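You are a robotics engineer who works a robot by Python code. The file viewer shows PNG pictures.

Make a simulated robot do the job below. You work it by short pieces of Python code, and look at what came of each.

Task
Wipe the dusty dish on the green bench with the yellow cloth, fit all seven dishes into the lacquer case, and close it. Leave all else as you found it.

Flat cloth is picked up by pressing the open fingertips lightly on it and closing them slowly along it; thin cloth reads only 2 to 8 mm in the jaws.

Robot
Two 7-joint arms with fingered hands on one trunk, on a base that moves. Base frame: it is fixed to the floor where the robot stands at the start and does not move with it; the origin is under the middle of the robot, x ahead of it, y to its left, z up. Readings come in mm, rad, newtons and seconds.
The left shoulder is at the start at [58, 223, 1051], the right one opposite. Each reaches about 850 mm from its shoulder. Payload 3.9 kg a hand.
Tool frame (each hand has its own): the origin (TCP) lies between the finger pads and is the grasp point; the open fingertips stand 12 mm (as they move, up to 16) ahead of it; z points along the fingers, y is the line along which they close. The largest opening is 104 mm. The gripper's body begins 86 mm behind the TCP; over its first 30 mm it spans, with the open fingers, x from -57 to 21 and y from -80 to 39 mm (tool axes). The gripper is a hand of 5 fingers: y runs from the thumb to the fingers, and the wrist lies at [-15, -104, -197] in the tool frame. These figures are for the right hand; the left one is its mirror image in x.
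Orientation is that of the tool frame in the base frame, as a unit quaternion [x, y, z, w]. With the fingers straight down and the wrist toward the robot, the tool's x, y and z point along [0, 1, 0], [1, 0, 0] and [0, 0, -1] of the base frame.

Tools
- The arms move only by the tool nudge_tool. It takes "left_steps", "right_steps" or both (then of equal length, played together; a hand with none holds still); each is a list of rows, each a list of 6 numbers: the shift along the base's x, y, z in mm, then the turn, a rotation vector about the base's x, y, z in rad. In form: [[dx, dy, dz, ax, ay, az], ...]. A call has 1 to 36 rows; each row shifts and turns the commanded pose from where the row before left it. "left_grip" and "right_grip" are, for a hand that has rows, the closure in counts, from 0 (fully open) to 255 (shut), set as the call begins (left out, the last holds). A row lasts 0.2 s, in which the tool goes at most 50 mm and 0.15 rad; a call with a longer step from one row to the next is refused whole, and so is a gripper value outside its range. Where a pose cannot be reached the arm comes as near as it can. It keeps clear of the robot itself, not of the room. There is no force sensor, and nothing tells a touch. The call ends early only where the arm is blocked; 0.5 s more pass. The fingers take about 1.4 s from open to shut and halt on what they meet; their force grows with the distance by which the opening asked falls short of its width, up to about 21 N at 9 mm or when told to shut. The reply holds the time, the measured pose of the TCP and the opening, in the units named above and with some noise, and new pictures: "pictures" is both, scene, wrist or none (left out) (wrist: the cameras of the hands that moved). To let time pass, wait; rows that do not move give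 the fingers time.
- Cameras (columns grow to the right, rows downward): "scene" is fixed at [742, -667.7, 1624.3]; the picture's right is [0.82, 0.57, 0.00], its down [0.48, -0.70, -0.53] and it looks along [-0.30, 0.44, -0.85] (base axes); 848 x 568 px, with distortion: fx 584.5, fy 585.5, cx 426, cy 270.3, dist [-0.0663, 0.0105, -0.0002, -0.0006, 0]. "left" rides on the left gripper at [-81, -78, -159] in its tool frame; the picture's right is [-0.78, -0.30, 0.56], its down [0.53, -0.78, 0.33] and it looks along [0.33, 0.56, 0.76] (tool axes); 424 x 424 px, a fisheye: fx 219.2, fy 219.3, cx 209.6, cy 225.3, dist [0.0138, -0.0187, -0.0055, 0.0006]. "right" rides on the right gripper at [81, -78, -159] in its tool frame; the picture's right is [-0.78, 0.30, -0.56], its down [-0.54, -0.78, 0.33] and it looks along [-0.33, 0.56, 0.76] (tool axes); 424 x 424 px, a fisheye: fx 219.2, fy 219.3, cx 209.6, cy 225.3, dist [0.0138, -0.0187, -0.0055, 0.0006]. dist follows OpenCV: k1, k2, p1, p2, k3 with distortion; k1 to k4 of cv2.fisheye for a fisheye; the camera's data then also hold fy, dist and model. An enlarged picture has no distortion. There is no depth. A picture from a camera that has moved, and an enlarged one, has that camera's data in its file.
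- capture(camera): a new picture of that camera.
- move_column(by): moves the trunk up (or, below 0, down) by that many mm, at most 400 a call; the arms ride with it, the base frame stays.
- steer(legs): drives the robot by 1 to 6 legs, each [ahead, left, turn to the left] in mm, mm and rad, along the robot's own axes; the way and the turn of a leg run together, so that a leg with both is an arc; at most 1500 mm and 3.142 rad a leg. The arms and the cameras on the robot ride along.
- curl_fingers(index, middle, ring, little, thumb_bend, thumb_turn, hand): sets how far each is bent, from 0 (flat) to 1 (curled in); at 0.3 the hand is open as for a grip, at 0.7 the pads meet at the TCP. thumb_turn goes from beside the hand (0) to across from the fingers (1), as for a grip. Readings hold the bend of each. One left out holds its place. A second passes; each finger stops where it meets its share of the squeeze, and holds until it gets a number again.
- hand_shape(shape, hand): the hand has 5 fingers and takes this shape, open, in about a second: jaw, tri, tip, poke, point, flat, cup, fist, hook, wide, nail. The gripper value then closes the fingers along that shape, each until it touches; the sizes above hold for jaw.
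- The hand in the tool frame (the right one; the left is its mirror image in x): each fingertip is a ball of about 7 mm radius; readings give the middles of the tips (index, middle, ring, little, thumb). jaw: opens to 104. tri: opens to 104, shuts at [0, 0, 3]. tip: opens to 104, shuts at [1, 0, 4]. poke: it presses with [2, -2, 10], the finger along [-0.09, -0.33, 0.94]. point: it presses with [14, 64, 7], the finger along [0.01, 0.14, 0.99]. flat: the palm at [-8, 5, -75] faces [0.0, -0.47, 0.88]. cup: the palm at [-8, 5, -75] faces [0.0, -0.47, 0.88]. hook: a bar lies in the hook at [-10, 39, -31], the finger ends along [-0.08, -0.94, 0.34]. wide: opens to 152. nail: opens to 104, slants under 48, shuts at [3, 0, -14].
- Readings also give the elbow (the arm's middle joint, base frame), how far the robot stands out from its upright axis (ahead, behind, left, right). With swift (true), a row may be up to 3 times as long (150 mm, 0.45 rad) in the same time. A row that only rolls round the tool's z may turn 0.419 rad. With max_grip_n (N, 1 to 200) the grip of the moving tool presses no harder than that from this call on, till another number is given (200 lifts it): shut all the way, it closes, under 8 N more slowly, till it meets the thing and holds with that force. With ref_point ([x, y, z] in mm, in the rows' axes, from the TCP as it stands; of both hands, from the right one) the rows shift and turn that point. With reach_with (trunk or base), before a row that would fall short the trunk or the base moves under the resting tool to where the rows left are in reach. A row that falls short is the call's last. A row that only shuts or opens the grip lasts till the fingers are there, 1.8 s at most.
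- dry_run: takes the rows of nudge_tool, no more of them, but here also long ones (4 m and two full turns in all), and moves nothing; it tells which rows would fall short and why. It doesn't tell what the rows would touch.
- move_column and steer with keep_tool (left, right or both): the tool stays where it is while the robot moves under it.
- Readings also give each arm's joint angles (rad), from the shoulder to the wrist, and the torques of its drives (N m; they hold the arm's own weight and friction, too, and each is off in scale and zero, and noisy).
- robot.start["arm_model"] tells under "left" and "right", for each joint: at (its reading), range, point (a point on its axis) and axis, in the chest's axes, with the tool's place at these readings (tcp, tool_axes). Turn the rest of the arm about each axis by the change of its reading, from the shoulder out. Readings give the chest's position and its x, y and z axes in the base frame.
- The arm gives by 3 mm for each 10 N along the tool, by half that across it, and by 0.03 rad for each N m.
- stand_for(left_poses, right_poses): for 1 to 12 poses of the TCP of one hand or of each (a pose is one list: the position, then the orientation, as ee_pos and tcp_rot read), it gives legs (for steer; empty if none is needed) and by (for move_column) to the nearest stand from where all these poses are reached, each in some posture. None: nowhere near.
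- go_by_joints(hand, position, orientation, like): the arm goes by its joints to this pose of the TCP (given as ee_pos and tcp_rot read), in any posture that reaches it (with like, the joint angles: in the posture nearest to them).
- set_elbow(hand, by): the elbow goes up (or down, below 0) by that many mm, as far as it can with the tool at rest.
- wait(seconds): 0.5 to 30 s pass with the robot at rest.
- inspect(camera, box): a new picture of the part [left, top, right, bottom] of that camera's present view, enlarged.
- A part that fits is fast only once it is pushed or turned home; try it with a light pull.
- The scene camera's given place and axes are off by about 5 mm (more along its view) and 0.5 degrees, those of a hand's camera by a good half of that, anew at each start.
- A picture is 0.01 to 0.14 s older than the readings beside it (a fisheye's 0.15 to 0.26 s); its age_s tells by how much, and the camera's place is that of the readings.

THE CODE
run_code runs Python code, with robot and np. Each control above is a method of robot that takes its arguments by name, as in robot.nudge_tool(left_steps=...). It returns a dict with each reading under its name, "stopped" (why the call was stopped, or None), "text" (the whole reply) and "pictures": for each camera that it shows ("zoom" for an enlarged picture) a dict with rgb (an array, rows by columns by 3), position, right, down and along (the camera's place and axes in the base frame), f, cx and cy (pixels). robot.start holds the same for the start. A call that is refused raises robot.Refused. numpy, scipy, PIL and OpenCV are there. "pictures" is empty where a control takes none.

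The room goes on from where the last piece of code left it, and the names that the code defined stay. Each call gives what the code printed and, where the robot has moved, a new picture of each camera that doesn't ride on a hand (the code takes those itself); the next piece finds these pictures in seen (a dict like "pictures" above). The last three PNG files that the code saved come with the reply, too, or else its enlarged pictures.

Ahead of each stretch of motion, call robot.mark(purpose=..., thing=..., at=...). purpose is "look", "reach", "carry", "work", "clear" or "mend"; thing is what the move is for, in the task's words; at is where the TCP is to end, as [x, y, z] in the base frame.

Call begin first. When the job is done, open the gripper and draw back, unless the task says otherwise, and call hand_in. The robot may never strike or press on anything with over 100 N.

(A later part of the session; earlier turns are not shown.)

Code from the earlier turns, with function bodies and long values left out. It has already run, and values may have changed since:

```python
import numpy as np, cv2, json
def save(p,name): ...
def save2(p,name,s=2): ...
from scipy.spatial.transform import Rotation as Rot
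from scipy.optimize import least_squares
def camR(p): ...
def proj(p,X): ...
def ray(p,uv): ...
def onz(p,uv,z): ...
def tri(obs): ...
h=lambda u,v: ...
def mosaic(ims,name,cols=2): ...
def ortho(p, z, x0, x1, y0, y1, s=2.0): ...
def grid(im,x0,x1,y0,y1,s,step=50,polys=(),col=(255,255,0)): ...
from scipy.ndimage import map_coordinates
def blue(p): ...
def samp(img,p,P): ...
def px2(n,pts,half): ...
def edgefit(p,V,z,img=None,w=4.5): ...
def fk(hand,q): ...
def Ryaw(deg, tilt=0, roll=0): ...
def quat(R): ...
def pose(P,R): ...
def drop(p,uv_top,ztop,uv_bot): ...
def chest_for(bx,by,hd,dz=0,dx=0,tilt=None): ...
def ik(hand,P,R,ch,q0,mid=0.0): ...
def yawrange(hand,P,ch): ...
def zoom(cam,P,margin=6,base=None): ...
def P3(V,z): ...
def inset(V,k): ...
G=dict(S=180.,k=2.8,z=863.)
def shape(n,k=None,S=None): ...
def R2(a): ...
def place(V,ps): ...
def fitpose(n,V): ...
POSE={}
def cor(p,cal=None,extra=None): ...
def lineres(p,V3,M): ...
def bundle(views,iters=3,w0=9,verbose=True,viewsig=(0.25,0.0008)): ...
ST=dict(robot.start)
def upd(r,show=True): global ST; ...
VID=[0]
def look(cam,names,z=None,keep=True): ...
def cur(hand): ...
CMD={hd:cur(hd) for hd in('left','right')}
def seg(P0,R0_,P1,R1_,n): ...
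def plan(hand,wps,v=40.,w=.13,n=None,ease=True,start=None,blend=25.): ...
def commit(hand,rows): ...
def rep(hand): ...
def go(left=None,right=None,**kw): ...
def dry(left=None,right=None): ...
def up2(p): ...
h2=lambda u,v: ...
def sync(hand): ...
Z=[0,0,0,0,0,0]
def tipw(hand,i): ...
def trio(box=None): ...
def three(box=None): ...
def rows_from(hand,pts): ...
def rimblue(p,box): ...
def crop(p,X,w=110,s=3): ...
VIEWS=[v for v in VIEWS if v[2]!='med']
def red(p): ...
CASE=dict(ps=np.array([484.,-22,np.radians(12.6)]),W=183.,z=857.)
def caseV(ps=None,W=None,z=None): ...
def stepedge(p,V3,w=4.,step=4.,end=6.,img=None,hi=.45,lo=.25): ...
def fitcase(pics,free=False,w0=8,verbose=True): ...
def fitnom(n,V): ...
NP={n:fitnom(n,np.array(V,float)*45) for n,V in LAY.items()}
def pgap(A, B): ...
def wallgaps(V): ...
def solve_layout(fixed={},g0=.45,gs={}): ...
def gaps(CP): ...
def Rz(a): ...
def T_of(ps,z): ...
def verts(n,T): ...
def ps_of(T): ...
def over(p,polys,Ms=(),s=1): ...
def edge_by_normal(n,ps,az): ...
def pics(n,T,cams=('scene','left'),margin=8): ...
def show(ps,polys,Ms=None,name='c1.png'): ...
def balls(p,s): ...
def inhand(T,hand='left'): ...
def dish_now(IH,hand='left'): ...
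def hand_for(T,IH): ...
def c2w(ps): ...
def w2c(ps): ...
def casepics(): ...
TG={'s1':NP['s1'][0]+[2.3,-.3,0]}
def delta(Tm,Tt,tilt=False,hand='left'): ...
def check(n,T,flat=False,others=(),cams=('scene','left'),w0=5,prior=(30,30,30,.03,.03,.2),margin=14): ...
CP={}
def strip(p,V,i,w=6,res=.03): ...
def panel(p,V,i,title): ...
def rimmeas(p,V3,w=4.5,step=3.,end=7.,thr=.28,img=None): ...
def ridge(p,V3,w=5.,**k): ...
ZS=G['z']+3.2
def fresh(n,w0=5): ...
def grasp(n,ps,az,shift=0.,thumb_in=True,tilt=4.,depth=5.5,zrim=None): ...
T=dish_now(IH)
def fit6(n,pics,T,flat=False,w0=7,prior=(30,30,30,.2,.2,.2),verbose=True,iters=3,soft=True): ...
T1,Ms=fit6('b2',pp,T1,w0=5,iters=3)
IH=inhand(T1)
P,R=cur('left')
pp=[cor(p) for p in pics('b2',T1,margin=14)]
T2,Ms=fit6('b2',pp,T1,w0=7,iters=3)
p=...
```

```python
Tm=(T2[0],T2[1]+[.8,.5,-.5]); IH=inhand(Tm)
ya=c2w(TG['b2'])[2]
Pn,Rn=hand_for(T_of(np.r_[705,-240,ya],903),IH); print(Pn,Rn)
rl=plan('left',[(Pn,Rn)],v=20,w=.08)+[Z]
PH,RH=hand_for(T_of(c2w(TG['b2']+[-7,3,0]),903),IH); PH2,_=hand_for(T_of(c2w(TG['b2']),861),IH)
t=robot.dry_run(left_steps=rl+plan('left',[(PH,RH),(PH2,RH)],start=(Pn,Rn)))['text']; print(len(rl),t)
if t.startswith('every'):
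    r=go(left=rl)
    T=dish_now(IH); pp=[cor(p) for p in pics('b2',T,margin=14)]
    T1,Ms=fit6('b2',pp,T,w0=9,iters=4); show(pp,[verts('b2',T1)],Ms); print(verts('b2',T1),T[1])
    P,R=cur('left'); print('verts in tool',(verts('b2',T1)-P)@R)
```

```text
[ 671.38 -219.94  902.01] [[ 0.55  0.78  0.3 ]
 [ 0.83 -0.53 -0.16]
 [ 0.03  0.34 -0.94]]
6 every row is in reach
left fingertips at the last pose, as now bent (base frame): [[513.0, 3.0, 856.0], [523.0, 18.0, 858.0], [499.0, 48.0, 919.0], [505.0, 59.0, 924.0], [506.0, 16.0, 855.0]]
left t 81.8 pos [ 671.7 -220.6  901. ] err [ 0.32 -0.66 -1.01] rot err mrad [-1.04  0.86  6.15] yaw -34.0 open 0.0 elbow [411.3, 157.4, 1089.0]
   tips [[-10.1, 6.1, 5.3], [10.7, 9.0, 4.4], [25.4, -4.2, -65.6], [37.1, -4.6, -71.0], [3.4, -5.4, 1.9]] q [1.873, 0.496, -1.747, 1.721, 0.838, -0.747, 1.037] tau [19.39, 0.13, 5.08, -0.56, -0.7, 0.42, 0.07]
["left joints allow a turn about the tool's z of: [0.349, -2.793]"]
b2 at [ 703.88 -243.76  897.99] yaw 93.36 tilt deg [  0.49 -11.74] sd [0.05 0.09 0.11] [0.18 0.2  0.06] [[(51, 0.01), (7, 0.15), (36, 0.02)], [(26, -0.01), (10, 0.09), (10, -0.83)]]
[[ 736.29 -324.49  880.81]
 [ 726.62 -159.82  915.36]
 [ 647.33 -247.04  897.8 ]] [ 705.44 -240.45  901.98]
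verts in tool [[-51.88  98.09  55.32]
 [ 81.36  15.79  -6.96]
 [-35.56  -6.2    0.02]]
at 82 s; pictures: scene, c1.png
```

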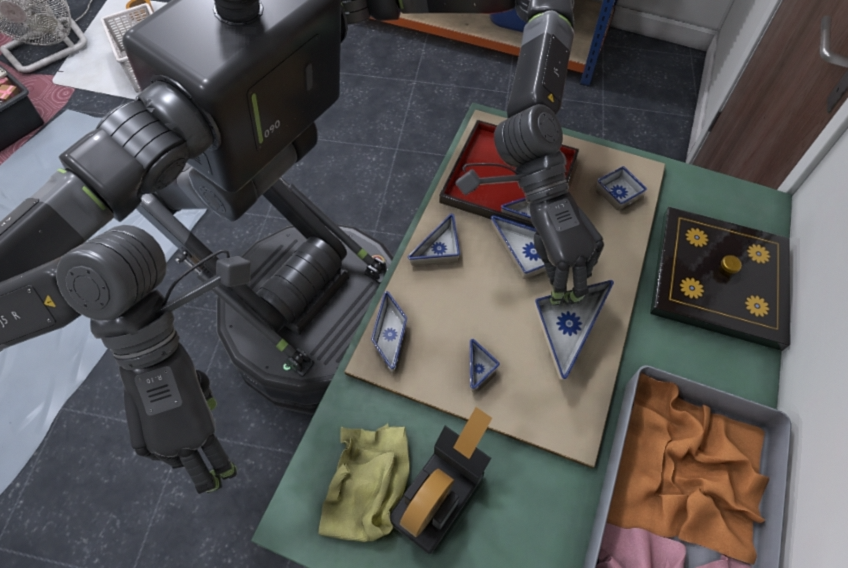

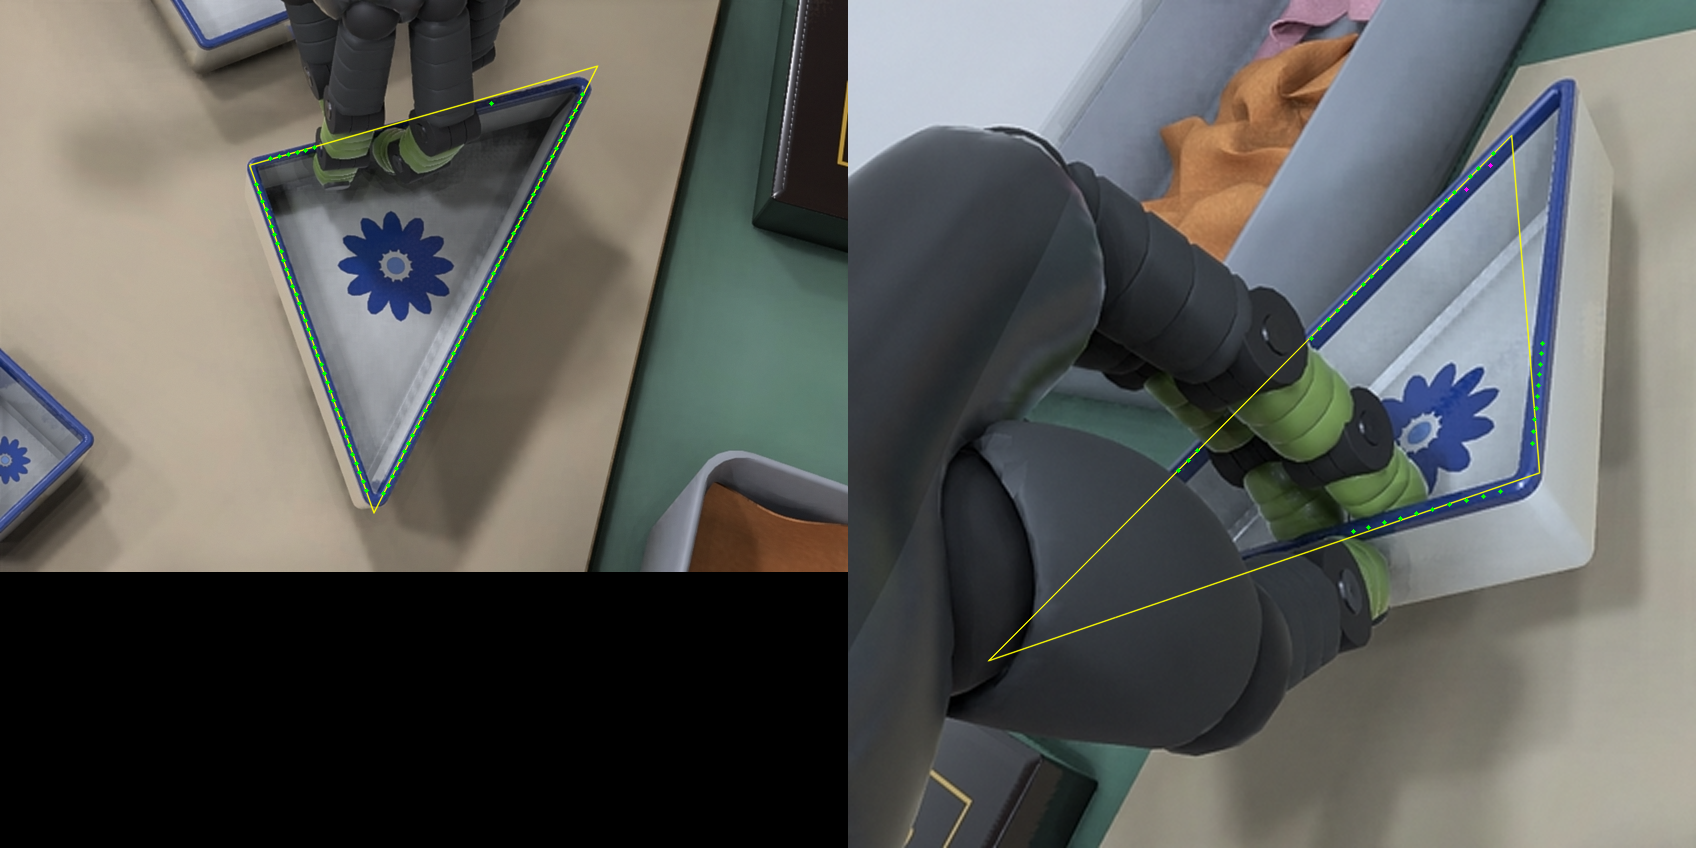

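```python
from scipy.optimize import minimize
from scipy.ndimage import gaussian_filter
def coarse(n,pics,T,flat=False,spread=(4,4,4,.1,.1,.1),starts=14,seed=0):
    rng=np.random.default_rng(seed); S_=P3(shape(n),0); Pl=np.concatenate([np.linspace(S_[i],S_[(i+1)%len(S_)],max(8,int(np.linalg.norm(S_[i]-S_[(i+1)%len(S_)])/4)),endpoint=False) for i in range(len(S_))])
    sp=np.array(spread,float)
    if flat: sp[2:5]=0
    L=[]
    for p in pics:
        m=np.clip((blue(p)-.2)/.4,0,1); sc=p['f']/((T[1]-p['position'])@p['along'])
        L.append([np.clip(gaussian_filter(m,s*sc)-gaussian_filter(m,2.5*s*sc)*.8,-.05,1)*g for s,g in((3.5,3.),(1.3,1.5))])
    def mk(x): x=x*sp; return (Rot.from_rotvec(x[3:]).as_matrix()@T[0],T[1]+x[:3])
    def f(x,l):
        R,t=mk(x); P=Pl@R.T+t
        return -sum(map_coordinates(im[l],proj(p,P).T[::-1],order=1).mean() for p,im in zip(pics,L))+.002*(x**2).sum()
    res=[]
    for k in range(starts):
        x=rng.normal(size=6)*(k>0); x=minimize(f,x,args=(0,),method='L-BFGS-B',options=dict(eps=.02,maxiter=25)).x
        s=minimize(f,x,args=(1,),method='L-BFGS-B',options=dict(eps=.01,maxiter=25)); res.append((s.fun,s.x))
    res.sort(key=lambda r:r[0]); print('coarse',np.round([r[0] for r in res[:5]],2)); return mk(res[0][1])
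Tc,_=None,None
Tc=coarse('b2',pp,T); T1,Ms=fit6('b2',pp,Tc,w0=3); show(pp,[verts('b2',T1)],Ms); print(verts('b2',T1),T[1])
P,R=cur('left'); print('verts in tool',(verts('b2',T1)-P)@R)
```

```text
coarse [-0.72 -0.72 -0.72 -0.72 -0.72]
b2 at [ 703.88 -243.75  898.  ] yaw 93.36 tilt deg [  0.49 -11.79] sd [0.05 0.09 0.11] [0.19 0.2  0.07] [[(51, 0.01), (8, 0.21), (36, 0.02)], [(26, 0.01), (10, 0.09), (10, -0.84)]]
[[ 736.29 -324.47  880.74]
 [ 726.63 -159.83  915.44]
 [ 647.33 -247.03  897.8 ]] [ 705.44 -240.45  901.98]
verts in tool [[-51.86  98.05  55.38]
 [ 81.35  15.83  -7.04]
 [-35.55  -6.21   0.02]]
at 82 s; pictures: c1.png
```

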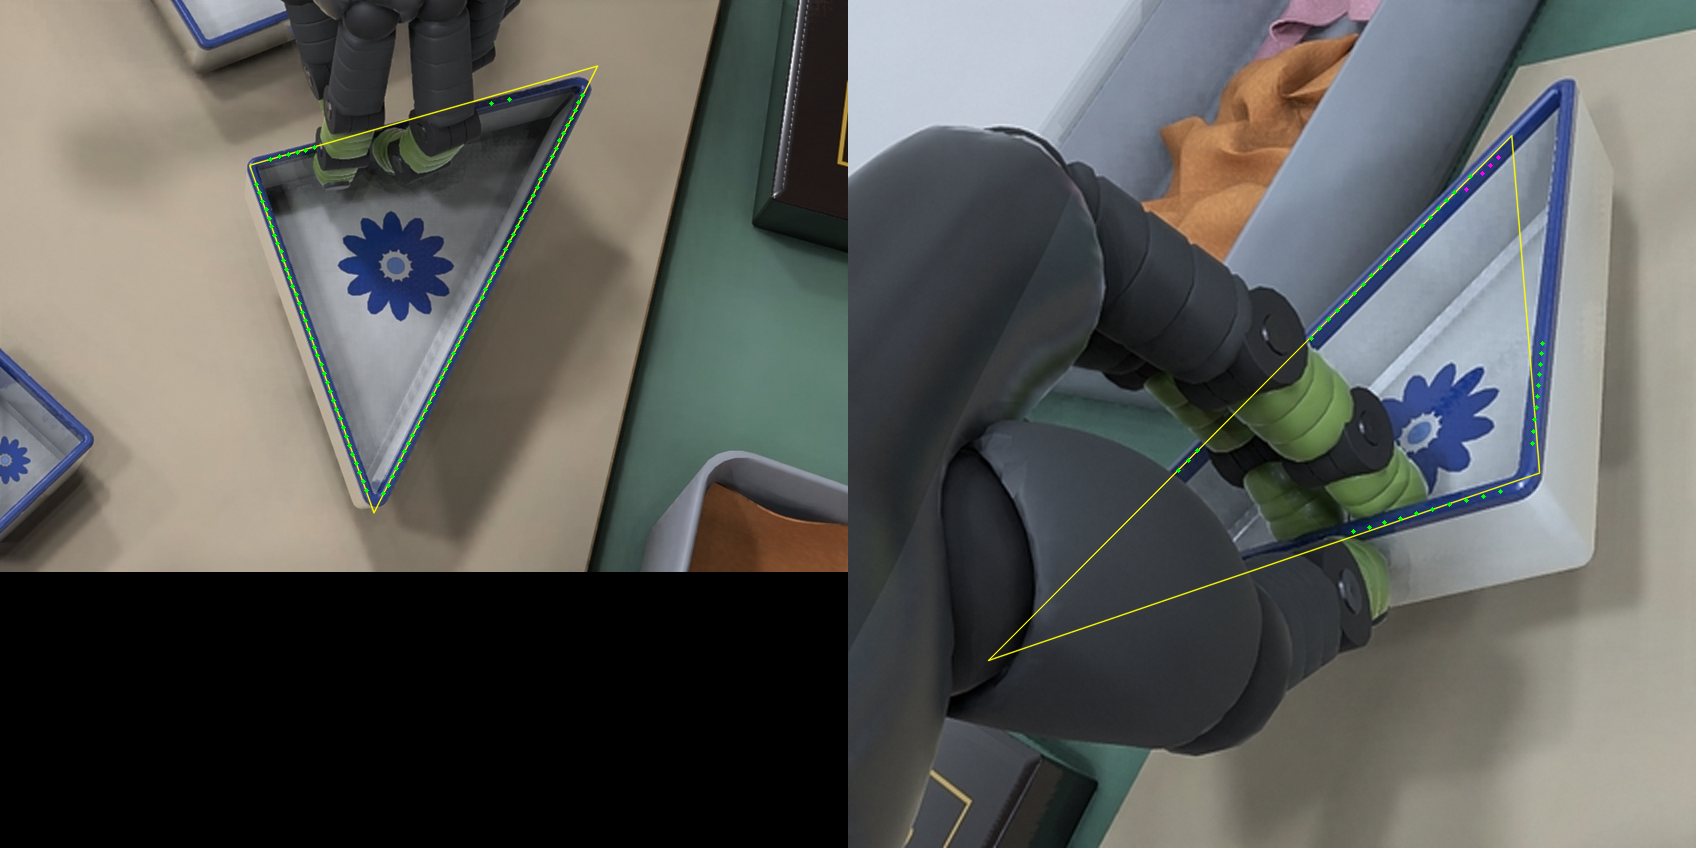

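```python
print([(p['cam'],p['age_s']) for p in pp],ST['time_s'])
for p in pp:
    Ta,_=fit6('b2',[p],coarse('b2',[p],T,starts=8),w0=3); print('  tool',((verts('b2',Ta)-P)@R).ravel())
pp2=[cor(p) for p in pics('b2',T,margin=14)]
print([(p['cam'],p['age_s']) for p in pp2])
T1,Ms=fit6('b2',pp2,coarse('b2',pp2,T,starts=8),w0=3); show(pp2,[verts('b2',T1)],Ms)
print(tri([(pp[0],(584,82)),(pp[1],h(1566-848,85))]),tri([(pp[0],(253,163)),(pp[1],h(1528-848,487))]),tri([(pp[0],(375,500)),(pp[1],h(1566-848,85))]))
```

```text
[('scene', 0.096), ('left', 0.204)] 81.8
coarse [-0.52 -0.52 -0.52 -0.52 -0.52]
b2 at [ 704.02 -245.02  897.97] yaw 93.29 tilt deg [ 3.82 -7.37] sd [0.06 0.79 1.43] [0.43 0.55 0.12] [[(52, 0.0), (14, -0.0), (36, -0.01)]]
  tool [-53.5  100.71  51.58  81.18  13.23   0.45 -36.7   -3.93  -2.91]
coarse [-0.4  -0.4  -0.4  -0.32 -0.32]
b2 at [ 698.95 -249.55  900.39] yaw 83.62 tilt deg [ 1.92 -6.53] sd [3.26 1.13 2.58] [0.49 0.85 0.7 ] [[(28, -0.0), (10, -0.01), (33, -0.02)]]
  tool [-71.53  92.1   42.87  78.26  25.43   3.86 -35.05  -9.89  -6.81]
[('scene', 0.096), ('left', 0.204)]
coarse [-0.72 -0.72 -0.72 -0.72 -0.72]
b2 at [ 703.88 -243.76  897.99] yaw 93.36 tilt deg [  0.5  -11.77] sd [0.05 0.09 0.11] [0.18 0.2  0.07] [[(51, 0.01), (7, 0.16), (36, 0.02)], [(26, 0.01), (10, 0.08), (10, -0.83)]]
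(array([ 688.04, -256.13,  961.8 ]), [np.float64(59.9), np.float64(59.9)]) (array([ 648.15, -244.64,  896.79]), [np.float64(0.5), np.float64(0.5)]) (array([ 729.39, -331.14,  887.56]), [np.float64(8.7), np.float64(8.7)])
at 82 s; pictures: c1.png
```

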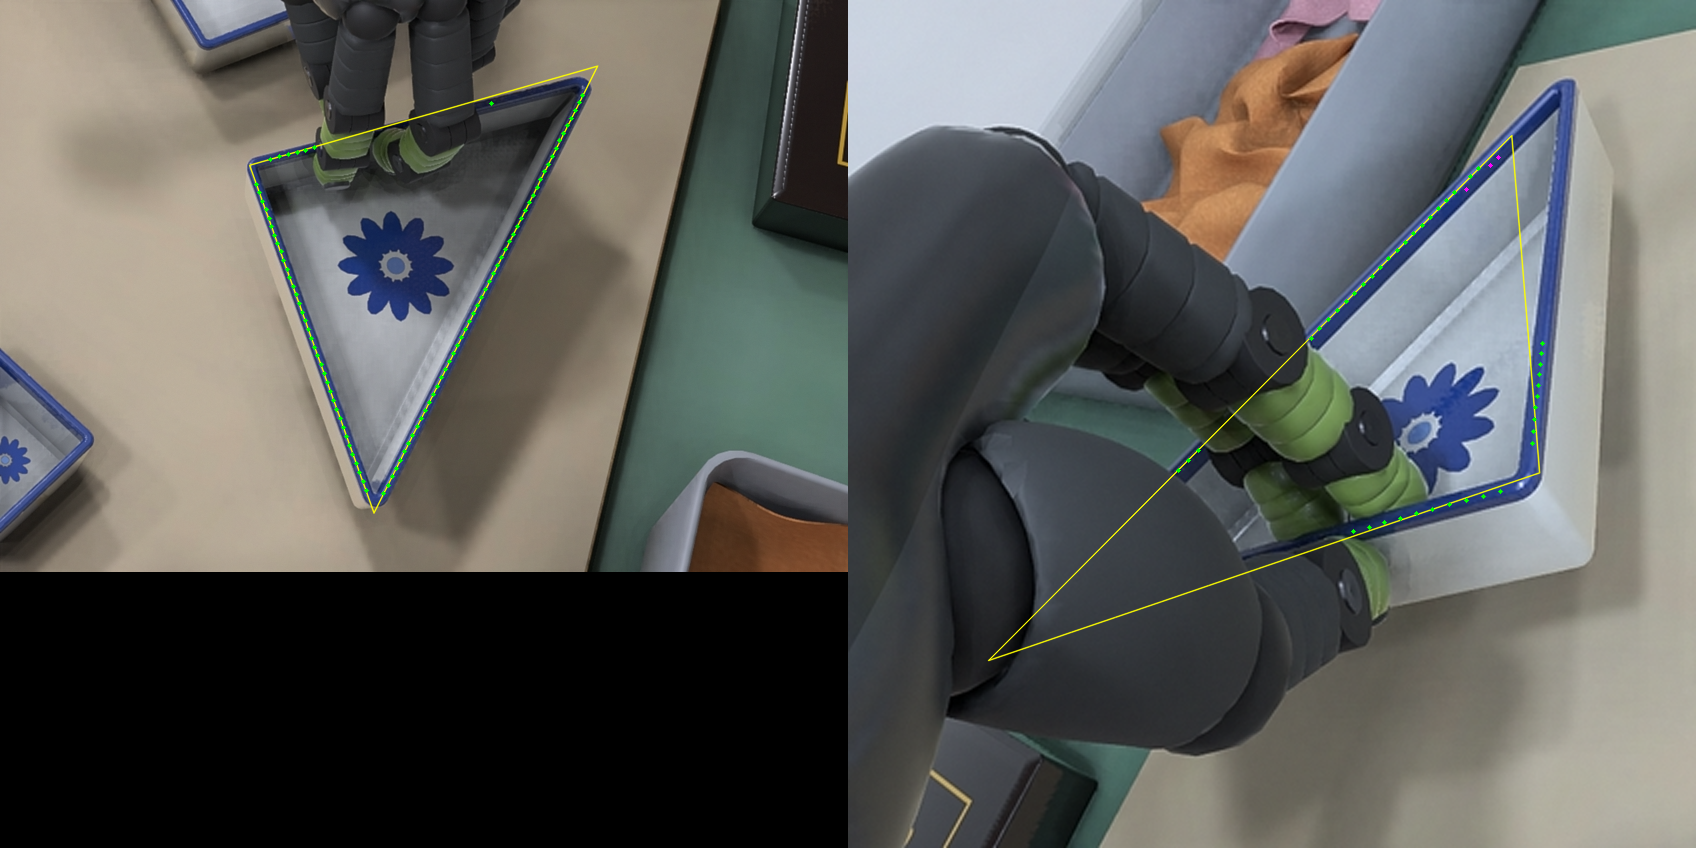

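```python
def both(n,T,starts=6):
    pp=[cor(p) for p in pics(n,T,margin=20)]; P,R=cur('left'); out=[]
    for p in pp:
        Ta,_=fit6(n,[p],coarse(n,[p],T,starts=starts),w0=3); print('  ',p['cam'],p['age_s'],'tool',((verts(n,Ta)-P)@R).ravel()); out.append(Ta)
    mosaic([over(p,[verts(n,Ta)],s=1 if p['cam']=='scene' else 2) for p,Ta in zip(pp,out)],'c1.png'); return pp,out
r=upd(robot.wait(seconds=.6),False); rep('left'); print(ST['left_bend'])
pp,Ts=both('b2',T1)
```

```text
left t 82.4 pos [ 671.9 -220.4  901.1] err [ 0.52 -0.46 -0.91] rot err mrad [-1.04  0.86  6.15] yaw -34.0 open 0.0 elbow [411.3, 157.4, 1089.0]
   tips [[-10.1, 6.1, 5.3], [13.1, 8.9, 3.7], [25.4, -4.2, -65.6], [37.1, -4.6, -71.0], [3.0, -6.5, 2.2]] q [1.873, 0.496, -1.747, 1.721, 0.838, -0.745, 1.035] tau [19.02, -0.45, 4.91, -0.65, -0.81, 0.53, 0.04]
[0.69, 0.69, 1.0, 1.0, 0.71, 1.0]
coarse [-0.51 -0.51 -0.51 -0.51 -0.51]
b2 at [ 706.99 -239.59  899.53] yaw 99.49 tilt deg [ 2.28 -5.83] sd [0.07 0.86 1.49] [0.46 0.51 0.11] [[(51, -0.0), (8, 0.01), (36, -0.01)]]
   scene 0.094 tool [-39.69 106.64  49.24  83.69   4.4   -2.99 -35.33  -1.22  -1.25]
coarse [-0.35 -0.35 -0.35 -0.35 -0.35]
b2 at [ 699.66 -236.56  906.77] yaw 100.28 tilt deg [ 4.08 -5.93] sd [5.52 1.68 3.98] [0.36 1.36 0.64] [[(20, -0.03), (9, -0.06), (33, 0.0)]]
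   left 0.202 tool [-39.84 101.7   41.29  81.89  -1.57 -12.75 -37.23  -4.83 -12.05]
at 82 s; pictures: scene, c1.png
```

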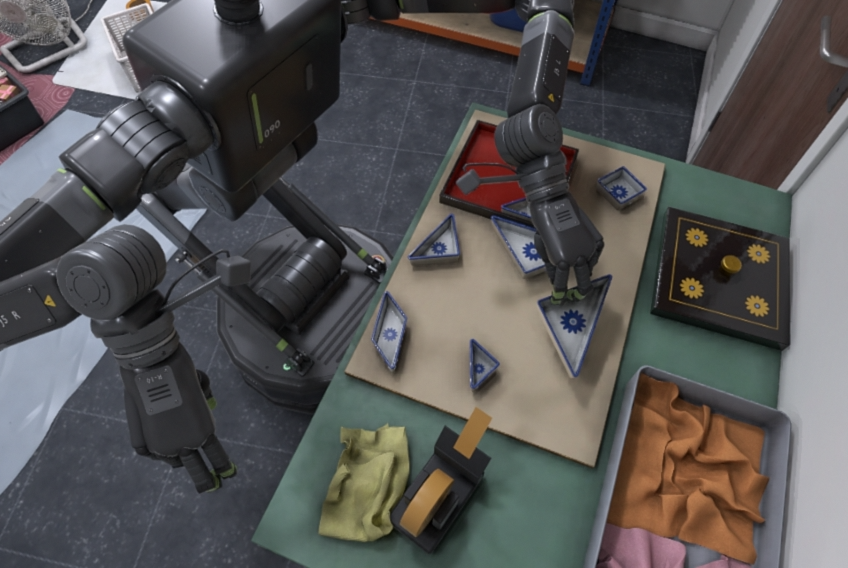

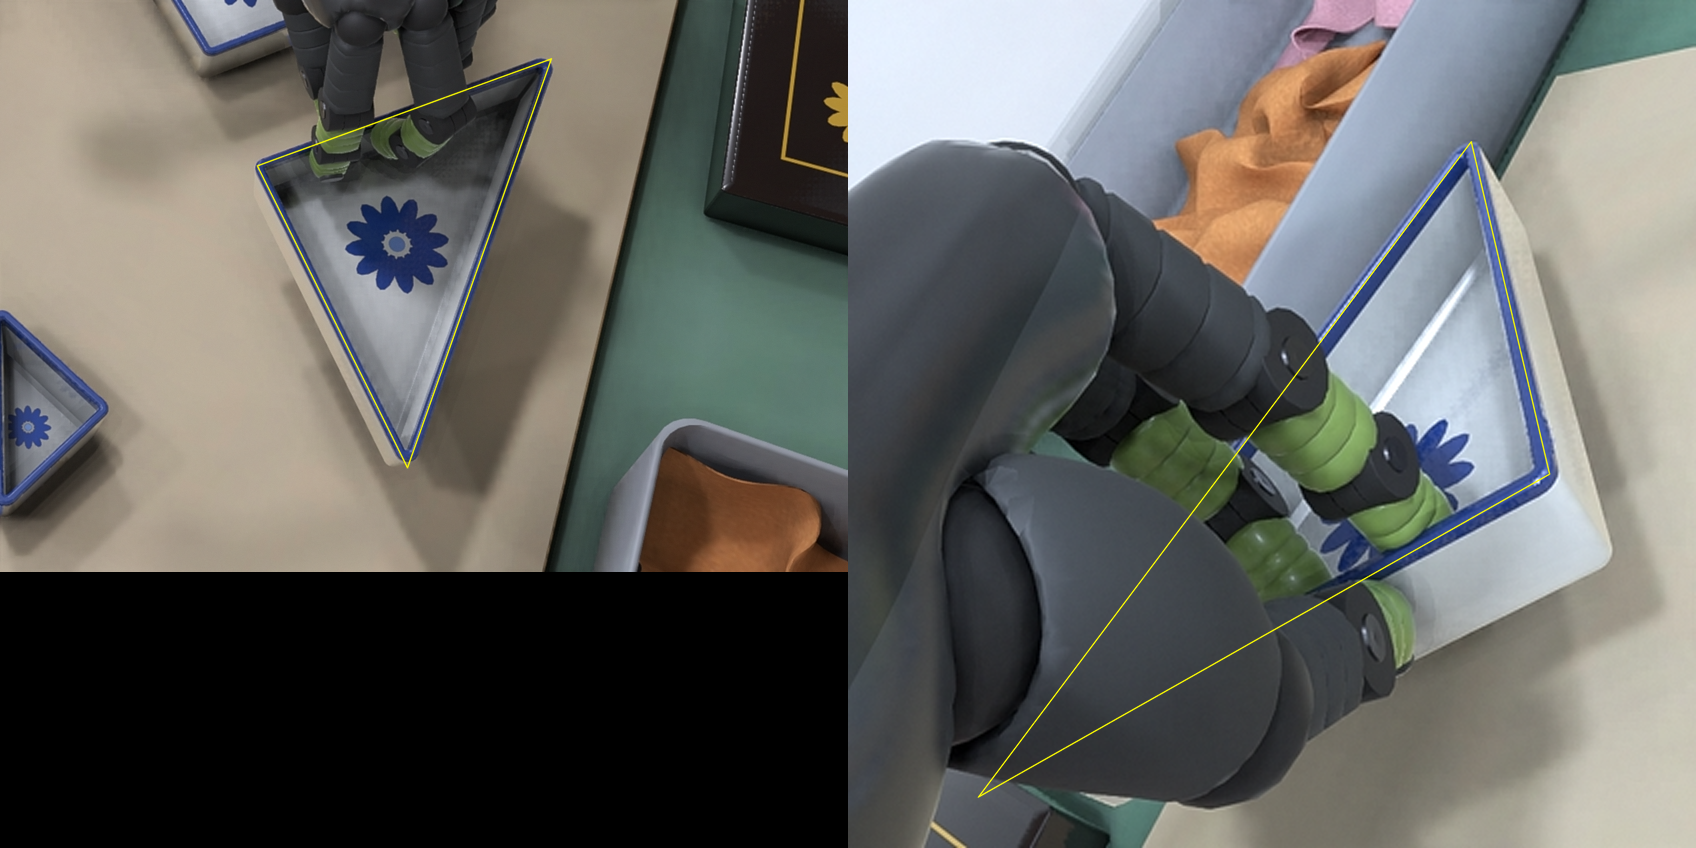

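```python
T1,Ms=fit6('b2',pp,Ts[0],w0=3); IH=inhand(T1)
CP['s1']=w2c(np.r_[545.6,-84.07,np.radians(10.7)])
PH,RH=hand_for(T_of(c2w(NP['b2'][0]+[-1.5,4.5,0]),903),IH); print(PH,np.degrees(np.arcsin(RH[2,1])))
P0,R0c=CMD['left']
rl=plan('left',[(P0+[-12,18,12],R0c),(PH+[10,-16,12],RH),(PH,RH)],v=26,w=.08)+[Z]
t=robot.dry_run(left_steps=rl)['text']; print(len(rl),t)
if t.startswith('every'):
    r=go(left=rl)
    pp,Ts=both('b2',dish_now(IH))
```

```text
b2 at [ 706.98 -240.36  901.18] yaw 99.42 tilt deg [ 1.89 -5.48] sd [0.05 0.09 0.13] [0.23 0.17 0.06] [[(51, 0.02), (8, 0.16), (36, -0.08)], [(20, -0.05), (10, 0.01), (32, 1.3)]]
[505.47  14.03 899.85] 24.485285352868875
14 every row is in reach
left fingertips at the last pose, as now bent (base frame): [[507.0, 1.0, 897.0], [519.0, 19.0, 898.0], [493.0, 52.0, 955.0], [496.0, 65.0, 960.0], [503.0, 19.0, 894.0]]
left t 86.5 pos [506.3  13.5 898.2] err [ 0.83 -0.53 -1.65] rot err mrad [-1.47 -6.28  4.3 ] yaw -29.7 open 0.0 elbow [156.1, 342.7, 1054.0]
   tips [[-8.0, 7.8, 5.0], [7.4, 4.1, 2.8], [25.4, -4.2, -65.6], [37.1, -4.6, -71.0], [-4.1, -6.0, 2.7]] q [1.943, 1.515, -1.838, 2.41, 0.92, -0.55, 0.74] tau [7.78, -2.25, 3.63, 0.8, -0.45, 0.75, 0.11]
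["left joints allow a turn about the tool's z of: [0.0, -0.349]"]
coarse [-0.4 -0.4 -0.4 -0.4 -0.4]
b2 at [543.22   2.28 902.73] yaw 122.98 tilt deg [-0.68  4.76] sd [1.8  5.38 5.  ] [1.56 0.41 0.55] [[(51, 0.02), (7, 0.02), (30, -0.0)]]
   scene 0.113 tool [ -4.02 117.65  43.61  71.3  -23.27  -9.97 -41.68  13.22   0.3 ]
coarse [-0.32 -0.09 -0.09 -0.09 -0.09]
b2 at [543.17   3.75 902.51] yaw 123.54 tilt deg [-0.97  4.94] sd [0.92 0.27 0.54] [0.18 0.25 0.14] [[(18, -0.0), (15, 0.01), (33, 0.01)]]
   left 0.187 tool [ -1.91 117.15  43.04  71.93 -24.75 -10.02 -40.68  12.82   0.45]
at 87 s; pictures: scene, c1.png
```

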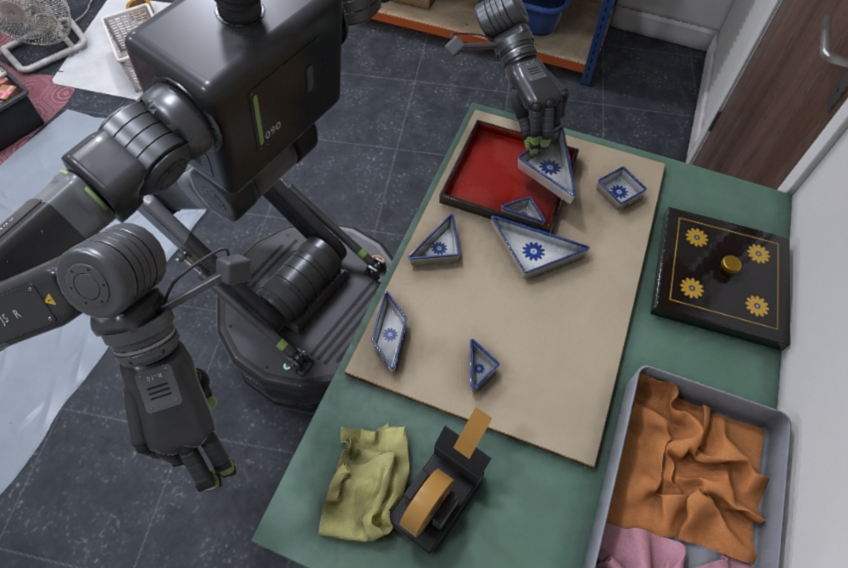

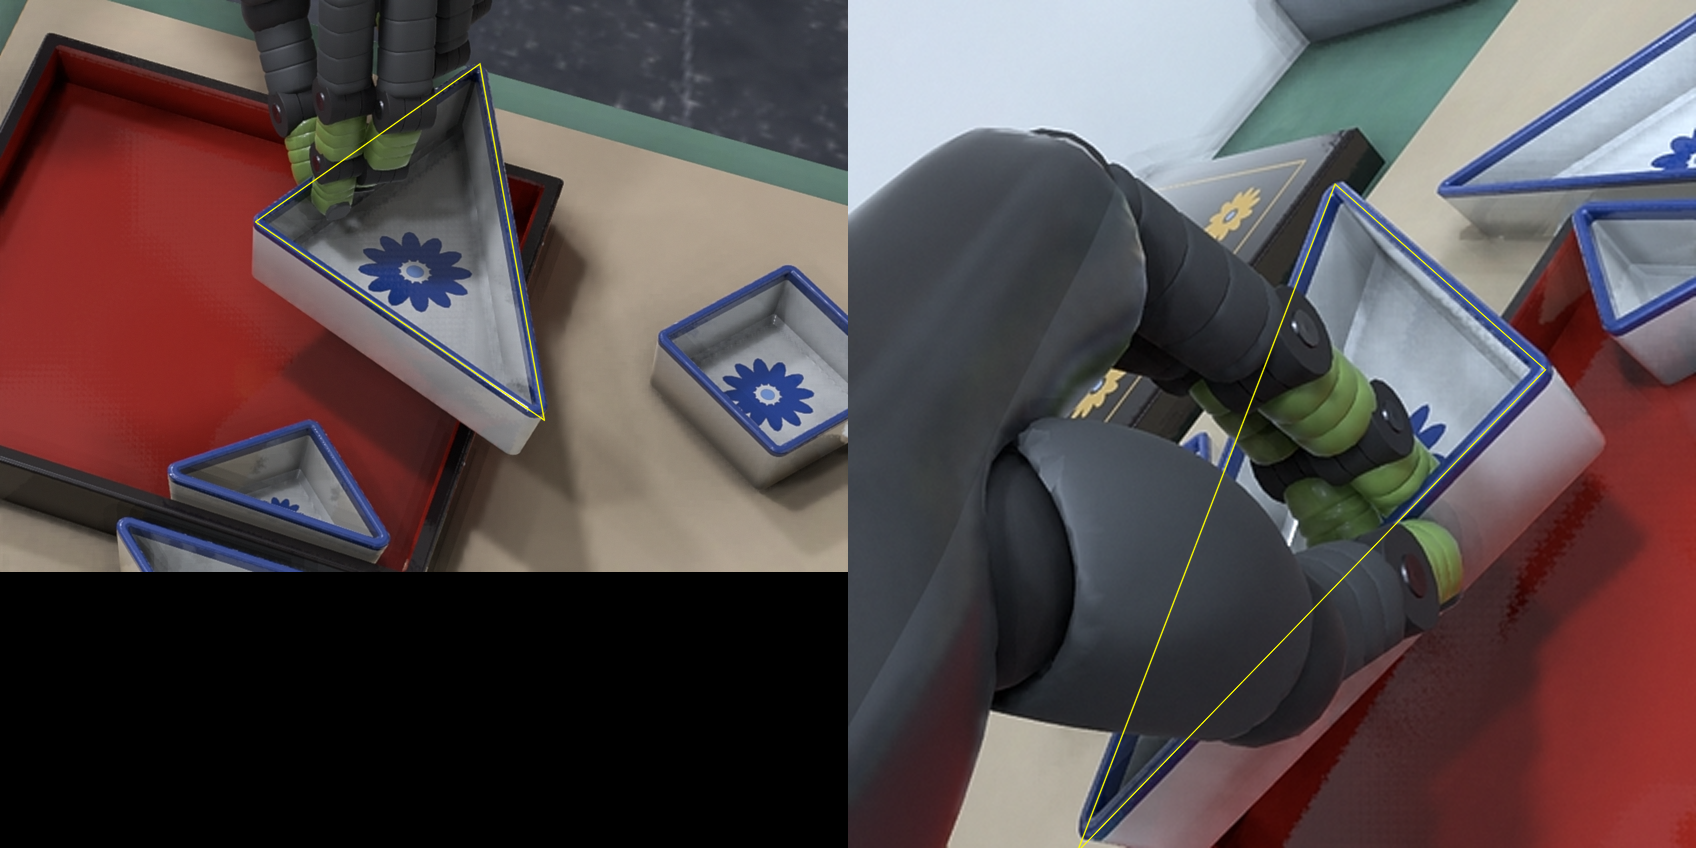

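```python
for k in range(2):
    r=upd(robot.wait(seconds=.5),False); print(ST['time_s'],ST['left_fingertips'],ST['left_bend'])
    pp,Ts=both('b2',Ts[0],starts=5)
```

```text
87.0 [[-8.0, 7.8, 5.0], [8.4, 3.3, 2.2], [25.4, -4.2, -65.6], [37.1, -4.6, -71.0], [-4.1, -6.0, 2.7]] [0.67, 0.71, 1.0, 1.0, 0.71, 1.0]
coarse [-0.44 -0.44 -0.44 -0.44 -0.44]
b2 at [543.38   0.94 902.94] yaw 121.06 tilt deg [-0.62  4.58] sd [2.21 6.76 6.3 ] [1.98 0.34 0.62] [[(50, 0.01), (6, 0.0), (33, -0.01)]]
   scene 0.121 tool [ -7.88 118.    43.77  72.44 -20.37  -9.2  -41.75  12.48  -0.06]
coarse [-0.36 -0.36 -0.36 -0.36 -0.36]
b2 at [542.73   2.66 902.4 ] yaw 122.00 tilt deg [-0.62  4.66] sd [1.12 0.33 0.65] [0.19 0.31 0.13] [[(18, 0.04), (13, 0.03), (34, 0.02)]]
   left 0.195 tool [ -5.29 116.72  43.69  72.61 -22.89  -9.65 -41.01  11.74   0.05]
87.5 [[-8.0, 7.8, 5.0], [8.7, 4.4, 2.2], [25.4, -4.2, -65.6], [37.1, -4.6, -71.0], [-3.0, -6.5, 3.5]] [0.67, 0.71, 1.0, 1.0, 0.7, 1.0]
coarse [-0.46 -0.46 -0.46 -0.46 -0.46]
b2 at [542.96  -0.05 903.07] yaw 118.29 tilt deg [-1.86  4.23] sd [1.67 5.16 4.7 ] [1.68 0.23 0.45] [[(48, 0.01), (7, -0.0), (36, -0.01)]]
   scene 0.096 tool [-13.12 117.78  42.34  74.23 -17.22  -8.13 -41.5    9.97   0.22]
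coarse [-0.36 -0.36 -0.36 -0.36 -0.36]
b2 at [541.44   1.05 903.27] yaw 118.27 tilt deg [-1.    4.22] sd [1.15 0.34 0.7 ] [0.17 0.34 0.12] [[(18, 0.12), (13, 0.01), (35, -0.0)]]
   left 0.203 tool [-12.99 115.81  42.28  74.43 -18.71  -9.33 -41.29   8.62  -1.45]
at 88 s; pictures: scene, c1.png
```

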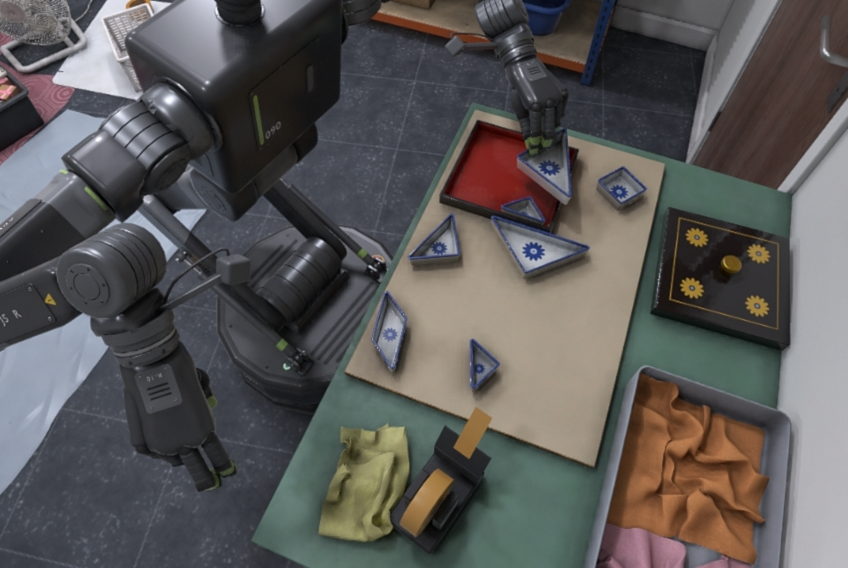

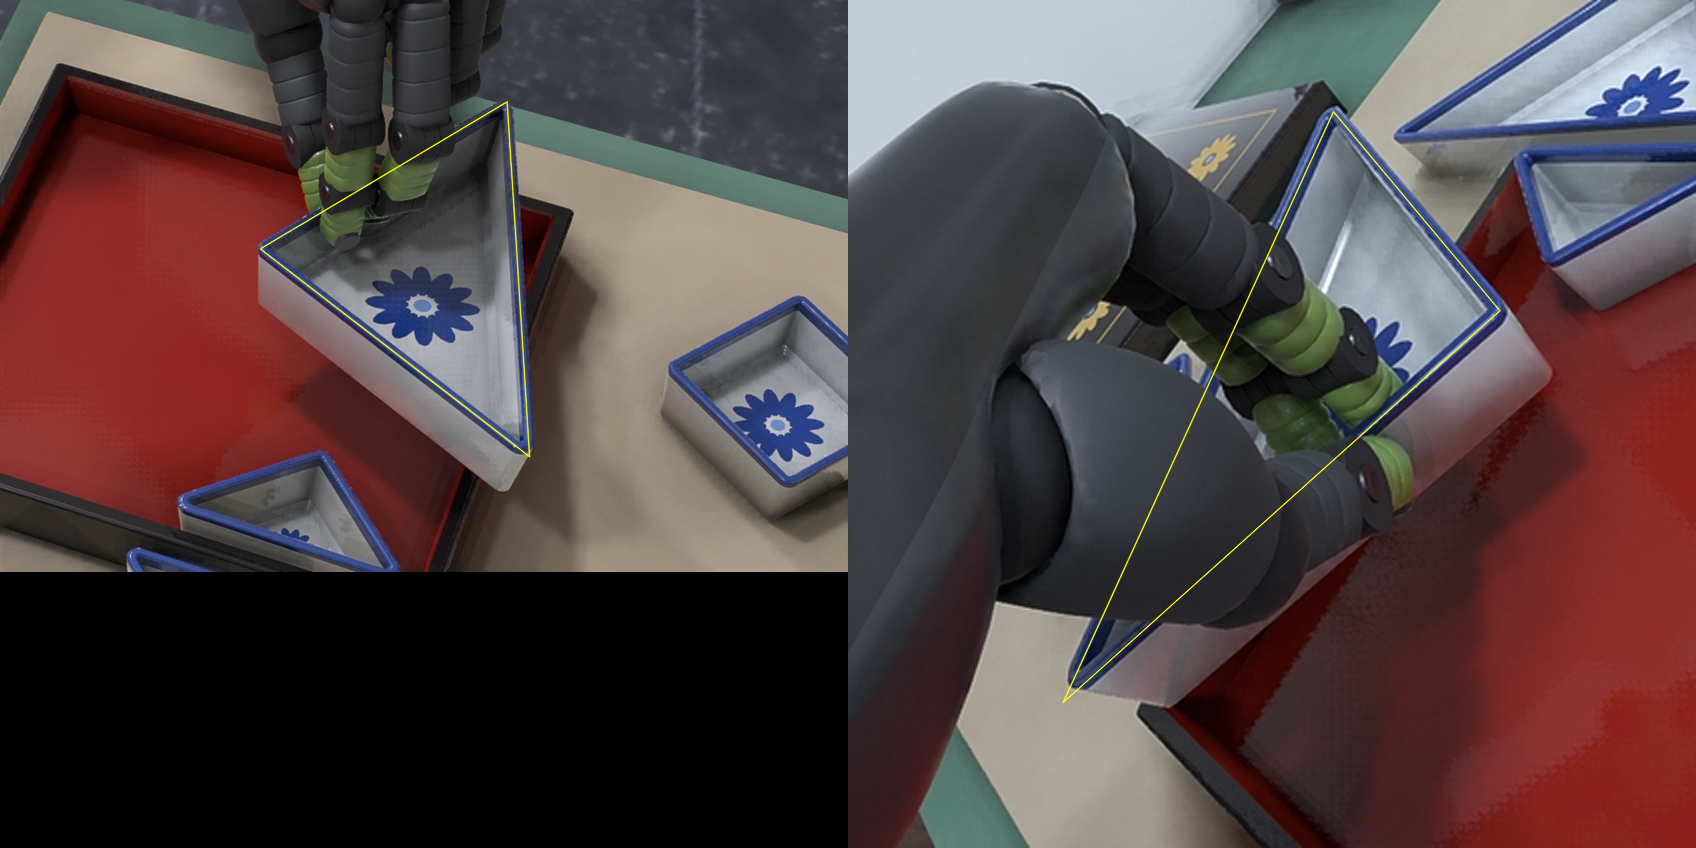

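```python
def pinch_target(n,IH0,off):
    """TCP above where the pinch ends when the dish is seated at its place + off"""
    return hand_for(T_of(c2w(NP[n][0]+np.r_[off,0]),ZS),IH0)
ZS=861.3
PGb,RGb=grasp('b2',POSE['b2'],144,thumb_in=False,tilt=4,depth=6.5)
Tb=T_of(POSE['b2'],G['z']); IH0=(RGb.T@Tb[0],RGb.T@(Tb[1]-PGb))
Pn,Rn=pinch_target('b2',IH0,[-1,8]); print(Pn,np.degrees(np.arctan2(Rn[1,1],Rn[0,1])))
robot.mark(purpose='mend',thing='large triangular dish',at=Pn.round().tolist())
P0,R0c=CMD['left']
Rn=Ryaw(-36,tilt=-2)
rl=plan('left',[(np.r_[Pn[:2],932],Rn)],v=12,w=.06)+[Z,Z]
t=robot.dry_run(left_steps=rl)['text']; print(len(rl),t)
if t.startswith('every'):
    IH=inhand(Ts[0]); r=go(left=rl)
    pp,Ts=both('b2',dish_now(IH),starts=10); print(verts('b2',Ts[0]))
```

```text
edge 1 normal 143.5 s 79.1 of 119.2 pinch [ 713.7  -276.3   852.53]
[507.13  21.38 859.88] -32.9454323144662
10 every row is in reach
left fingertips at the last pose, as now bent (base frame): [[509.0, 10.0, 927.0], [516.0, 24.0, 930.0], [516.0, 45.0, 996.0], [522.0, 55.0, 1002.0], [500.0, 22.0, 928.0]]
left t 89.9 pos [507.   20.  931.1] err [-0.13 -1.38 -0.9 ] rot err mrad [0.99 0.41 4.5 ] yaw -35.7 open 0.0 elbow [225.9, 323.6, 1093.0]
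   tips [[-9.9, 4.3, 4.3], [11.8, 6.9, 2.7], [25.4, -4.2, -65.6], [37.1, -4.6, -71.0], [0.5, -7.0, 2.7]] q [2.145, 1.272, -1.763, 2.19, 1.564, -1.014, 0.347] tau [11.0, -3.45, 4.14, -1.2, -0.33, 0.68, 0.11]
["left joints allow a turn about the tool's z of: [3.316, -2.793]"]
coarse [-0.45 -0.45 -0.45 -0.45 -0.45]
b2 at [538.63  -3.71 921.76] yaw 95.80 tilt deg [ 14.73 -10.99] sd [0.49 1.77 1.83] [0.61 0.45 0.2 ] [[(49, 0.0), (7, 0.07), (36, -0.0)]]
   scene 0.12 tool [-43.37 111.88  38.31  79.61   4.28  -2.91 -39.49   0.44  -3.72]
coarse [-0.34 -0.34 -0.34 -0.34 -0.34]
b2 at [537.72  -1.04 919.03] yaw 96.20 tilt deg [ 15.4  -11.15] sd [3.21 0.89 4.24] [0.47 1.14 0.59] [[(20, -0.01), (10, 0.02), (33, 0.01)]]
   left 0.195 tool [-41.1  109.56  41.76  80.93   1.31  -0.56 -38.2   -1.41  -1.57]
[[573.49 -81.26 896.59]
 [556.9   82.18 934.2 ]
 [484.18 -12.24 934.81]]
at 90 s; pictures: scene, c1.png
```

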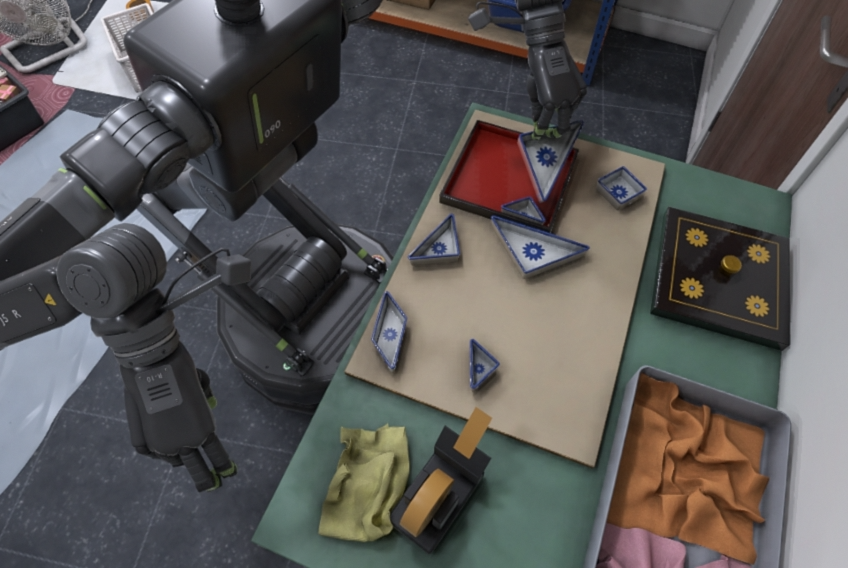

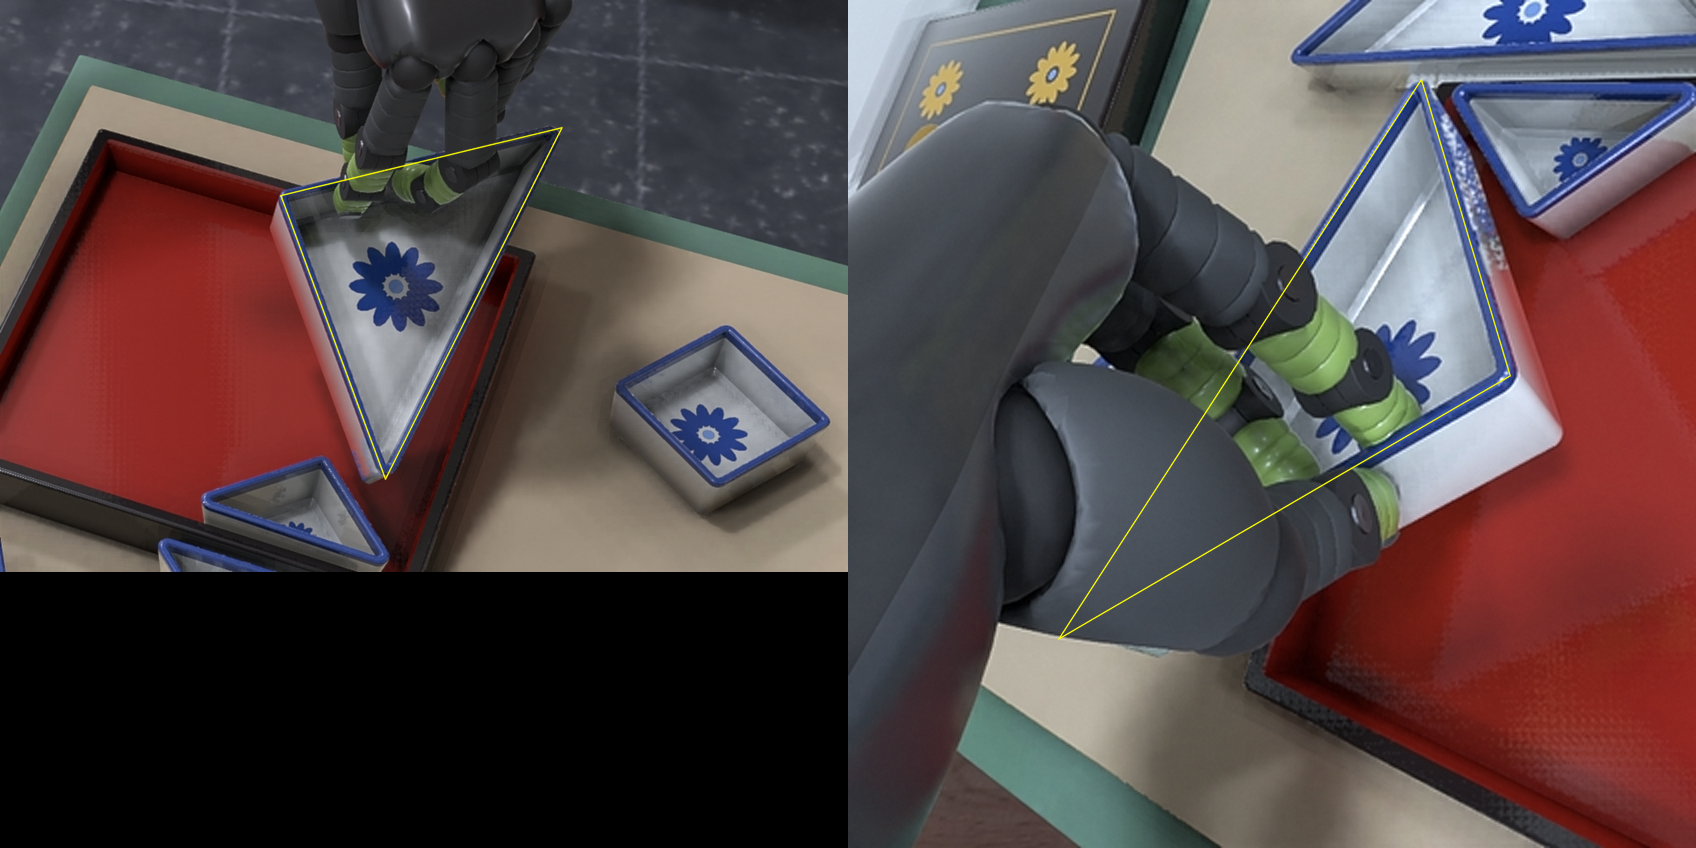

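```python
def incase(X):
    c=CASE['ps']; X=np.atleast_2d(X); return np.c_[(X[:,:2]-c[:2])@R2(c[2]),X[:,2]]
def body(n,T,H=23.5):
    V=verts(n,T); return incase(V),incase(V-H*T[0][:,2])
IH=inhand(Ts[0])
e1=np.r_[R2(CASE['ps'][2])[:,0],0]; e2=np.r_[R2(CASE['ps'][2])[:,1],0]
P0,R0c=CMD['left']; Rn=Rz(np.radians(4.5))@R0c
rl=plan('left',[(P0+2*e1+[0,0,-10],Rn),(P0+2*e1+[0,0,-43],Rn)],v=12,w=.05)+[Z]
robot.mark(purpose='carry',thing='large triangular dish',at=[509,15,860])
r=go(left=rl)
fitcase([cor(casepics())],w0=5)
T=dish_now(IH); pp=[cor(p) for p in pics('b2',T,margin=20)]
T1,Ms=fit6('b2',pp,coarse('b2',pp,T,starts=6),w0=3); show(pp,[verts('b2',T1),caseV()],Ms); print(*body('b2',T1),sep='\n')
Tsm,_=fit6('s1',[cor(p) for p in pics('s1',T_of(c2w(CP['s1']),ZS))],T_of(c2w(CP['s1']),ZS),w0=3,prior=(30,30,30,1e-4,1e-4,.2)); print(incase(verts('s1',Tsm)))
```

```text
left t 91.4 pos [509.6  21.  888.1] err [ 0.51 -0.8  -0.9 ] rot err mrad [-2.6  -2.56 -1.59] yaw -31.6 open 0.0 elbow [222.4, 323.8, 1084.0]
   tips [[-8.5, 2.6, 3.3], [6.0, 6.2, 3.2], [25.4, -4.2, -65.6], [37.1, -4.6, -71.0], [1.5, -7.5, 2.7]] q [2.051, 1.283, -1.806, 2.231, 1.382, -0.942, 0.485] tau [10.31, -2.75, 4.03, -0.26, -0.41, 0.62, 0.1]
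["left joints allow a turn about the tool's z of: [3.491, -2.618]"]
case [485.07 -20.59] 12.12 W 183.25 z 856.02 [(118, [-0.08, 0.03, -0.8, 0.01])]
coarse [-0.81 -0.81 -0.81 -0.81 -0.81]
b2 at [536.92  -4.88 888.65] yaw 89.87 tilt deg [5.4 0.9] sd [0.05 0.1  0.1 ] [0.12 0.18 0.06] [[(52, 0.07), (12, 0.34), (36, -0.13)], [(27, 0.1), (9, 0.14), (33, 0.41)]]
[[ 63.   -83.74 887.39]
 [ 98.74  80.94 884.71]
 [ -1.09  16.52 893.99]]
[[ 60.75 -83.63 864.  ]
 [ 96.5   81.04 861.32]
 [ -3.33  16.62 870.6 ]]
s1 at [545.92 -84.22 861.97] yaw 10.70 tilt deg [ 0. -0.] sd [0.14 0.07 0.09] [0.01 0.01 0.2 ] [[(22, -0.05), (5, 0.01), (14, -0.04)], [(19, 0.04), (7, 0.29), (5, 0.35)]]
[[  6.55 -86.64 861.97]
 [ 85.1  -88.59 861.97]
 [ 46.8  -48.34 861.97]]
at 91 s; pictures: scene, c1.png
```

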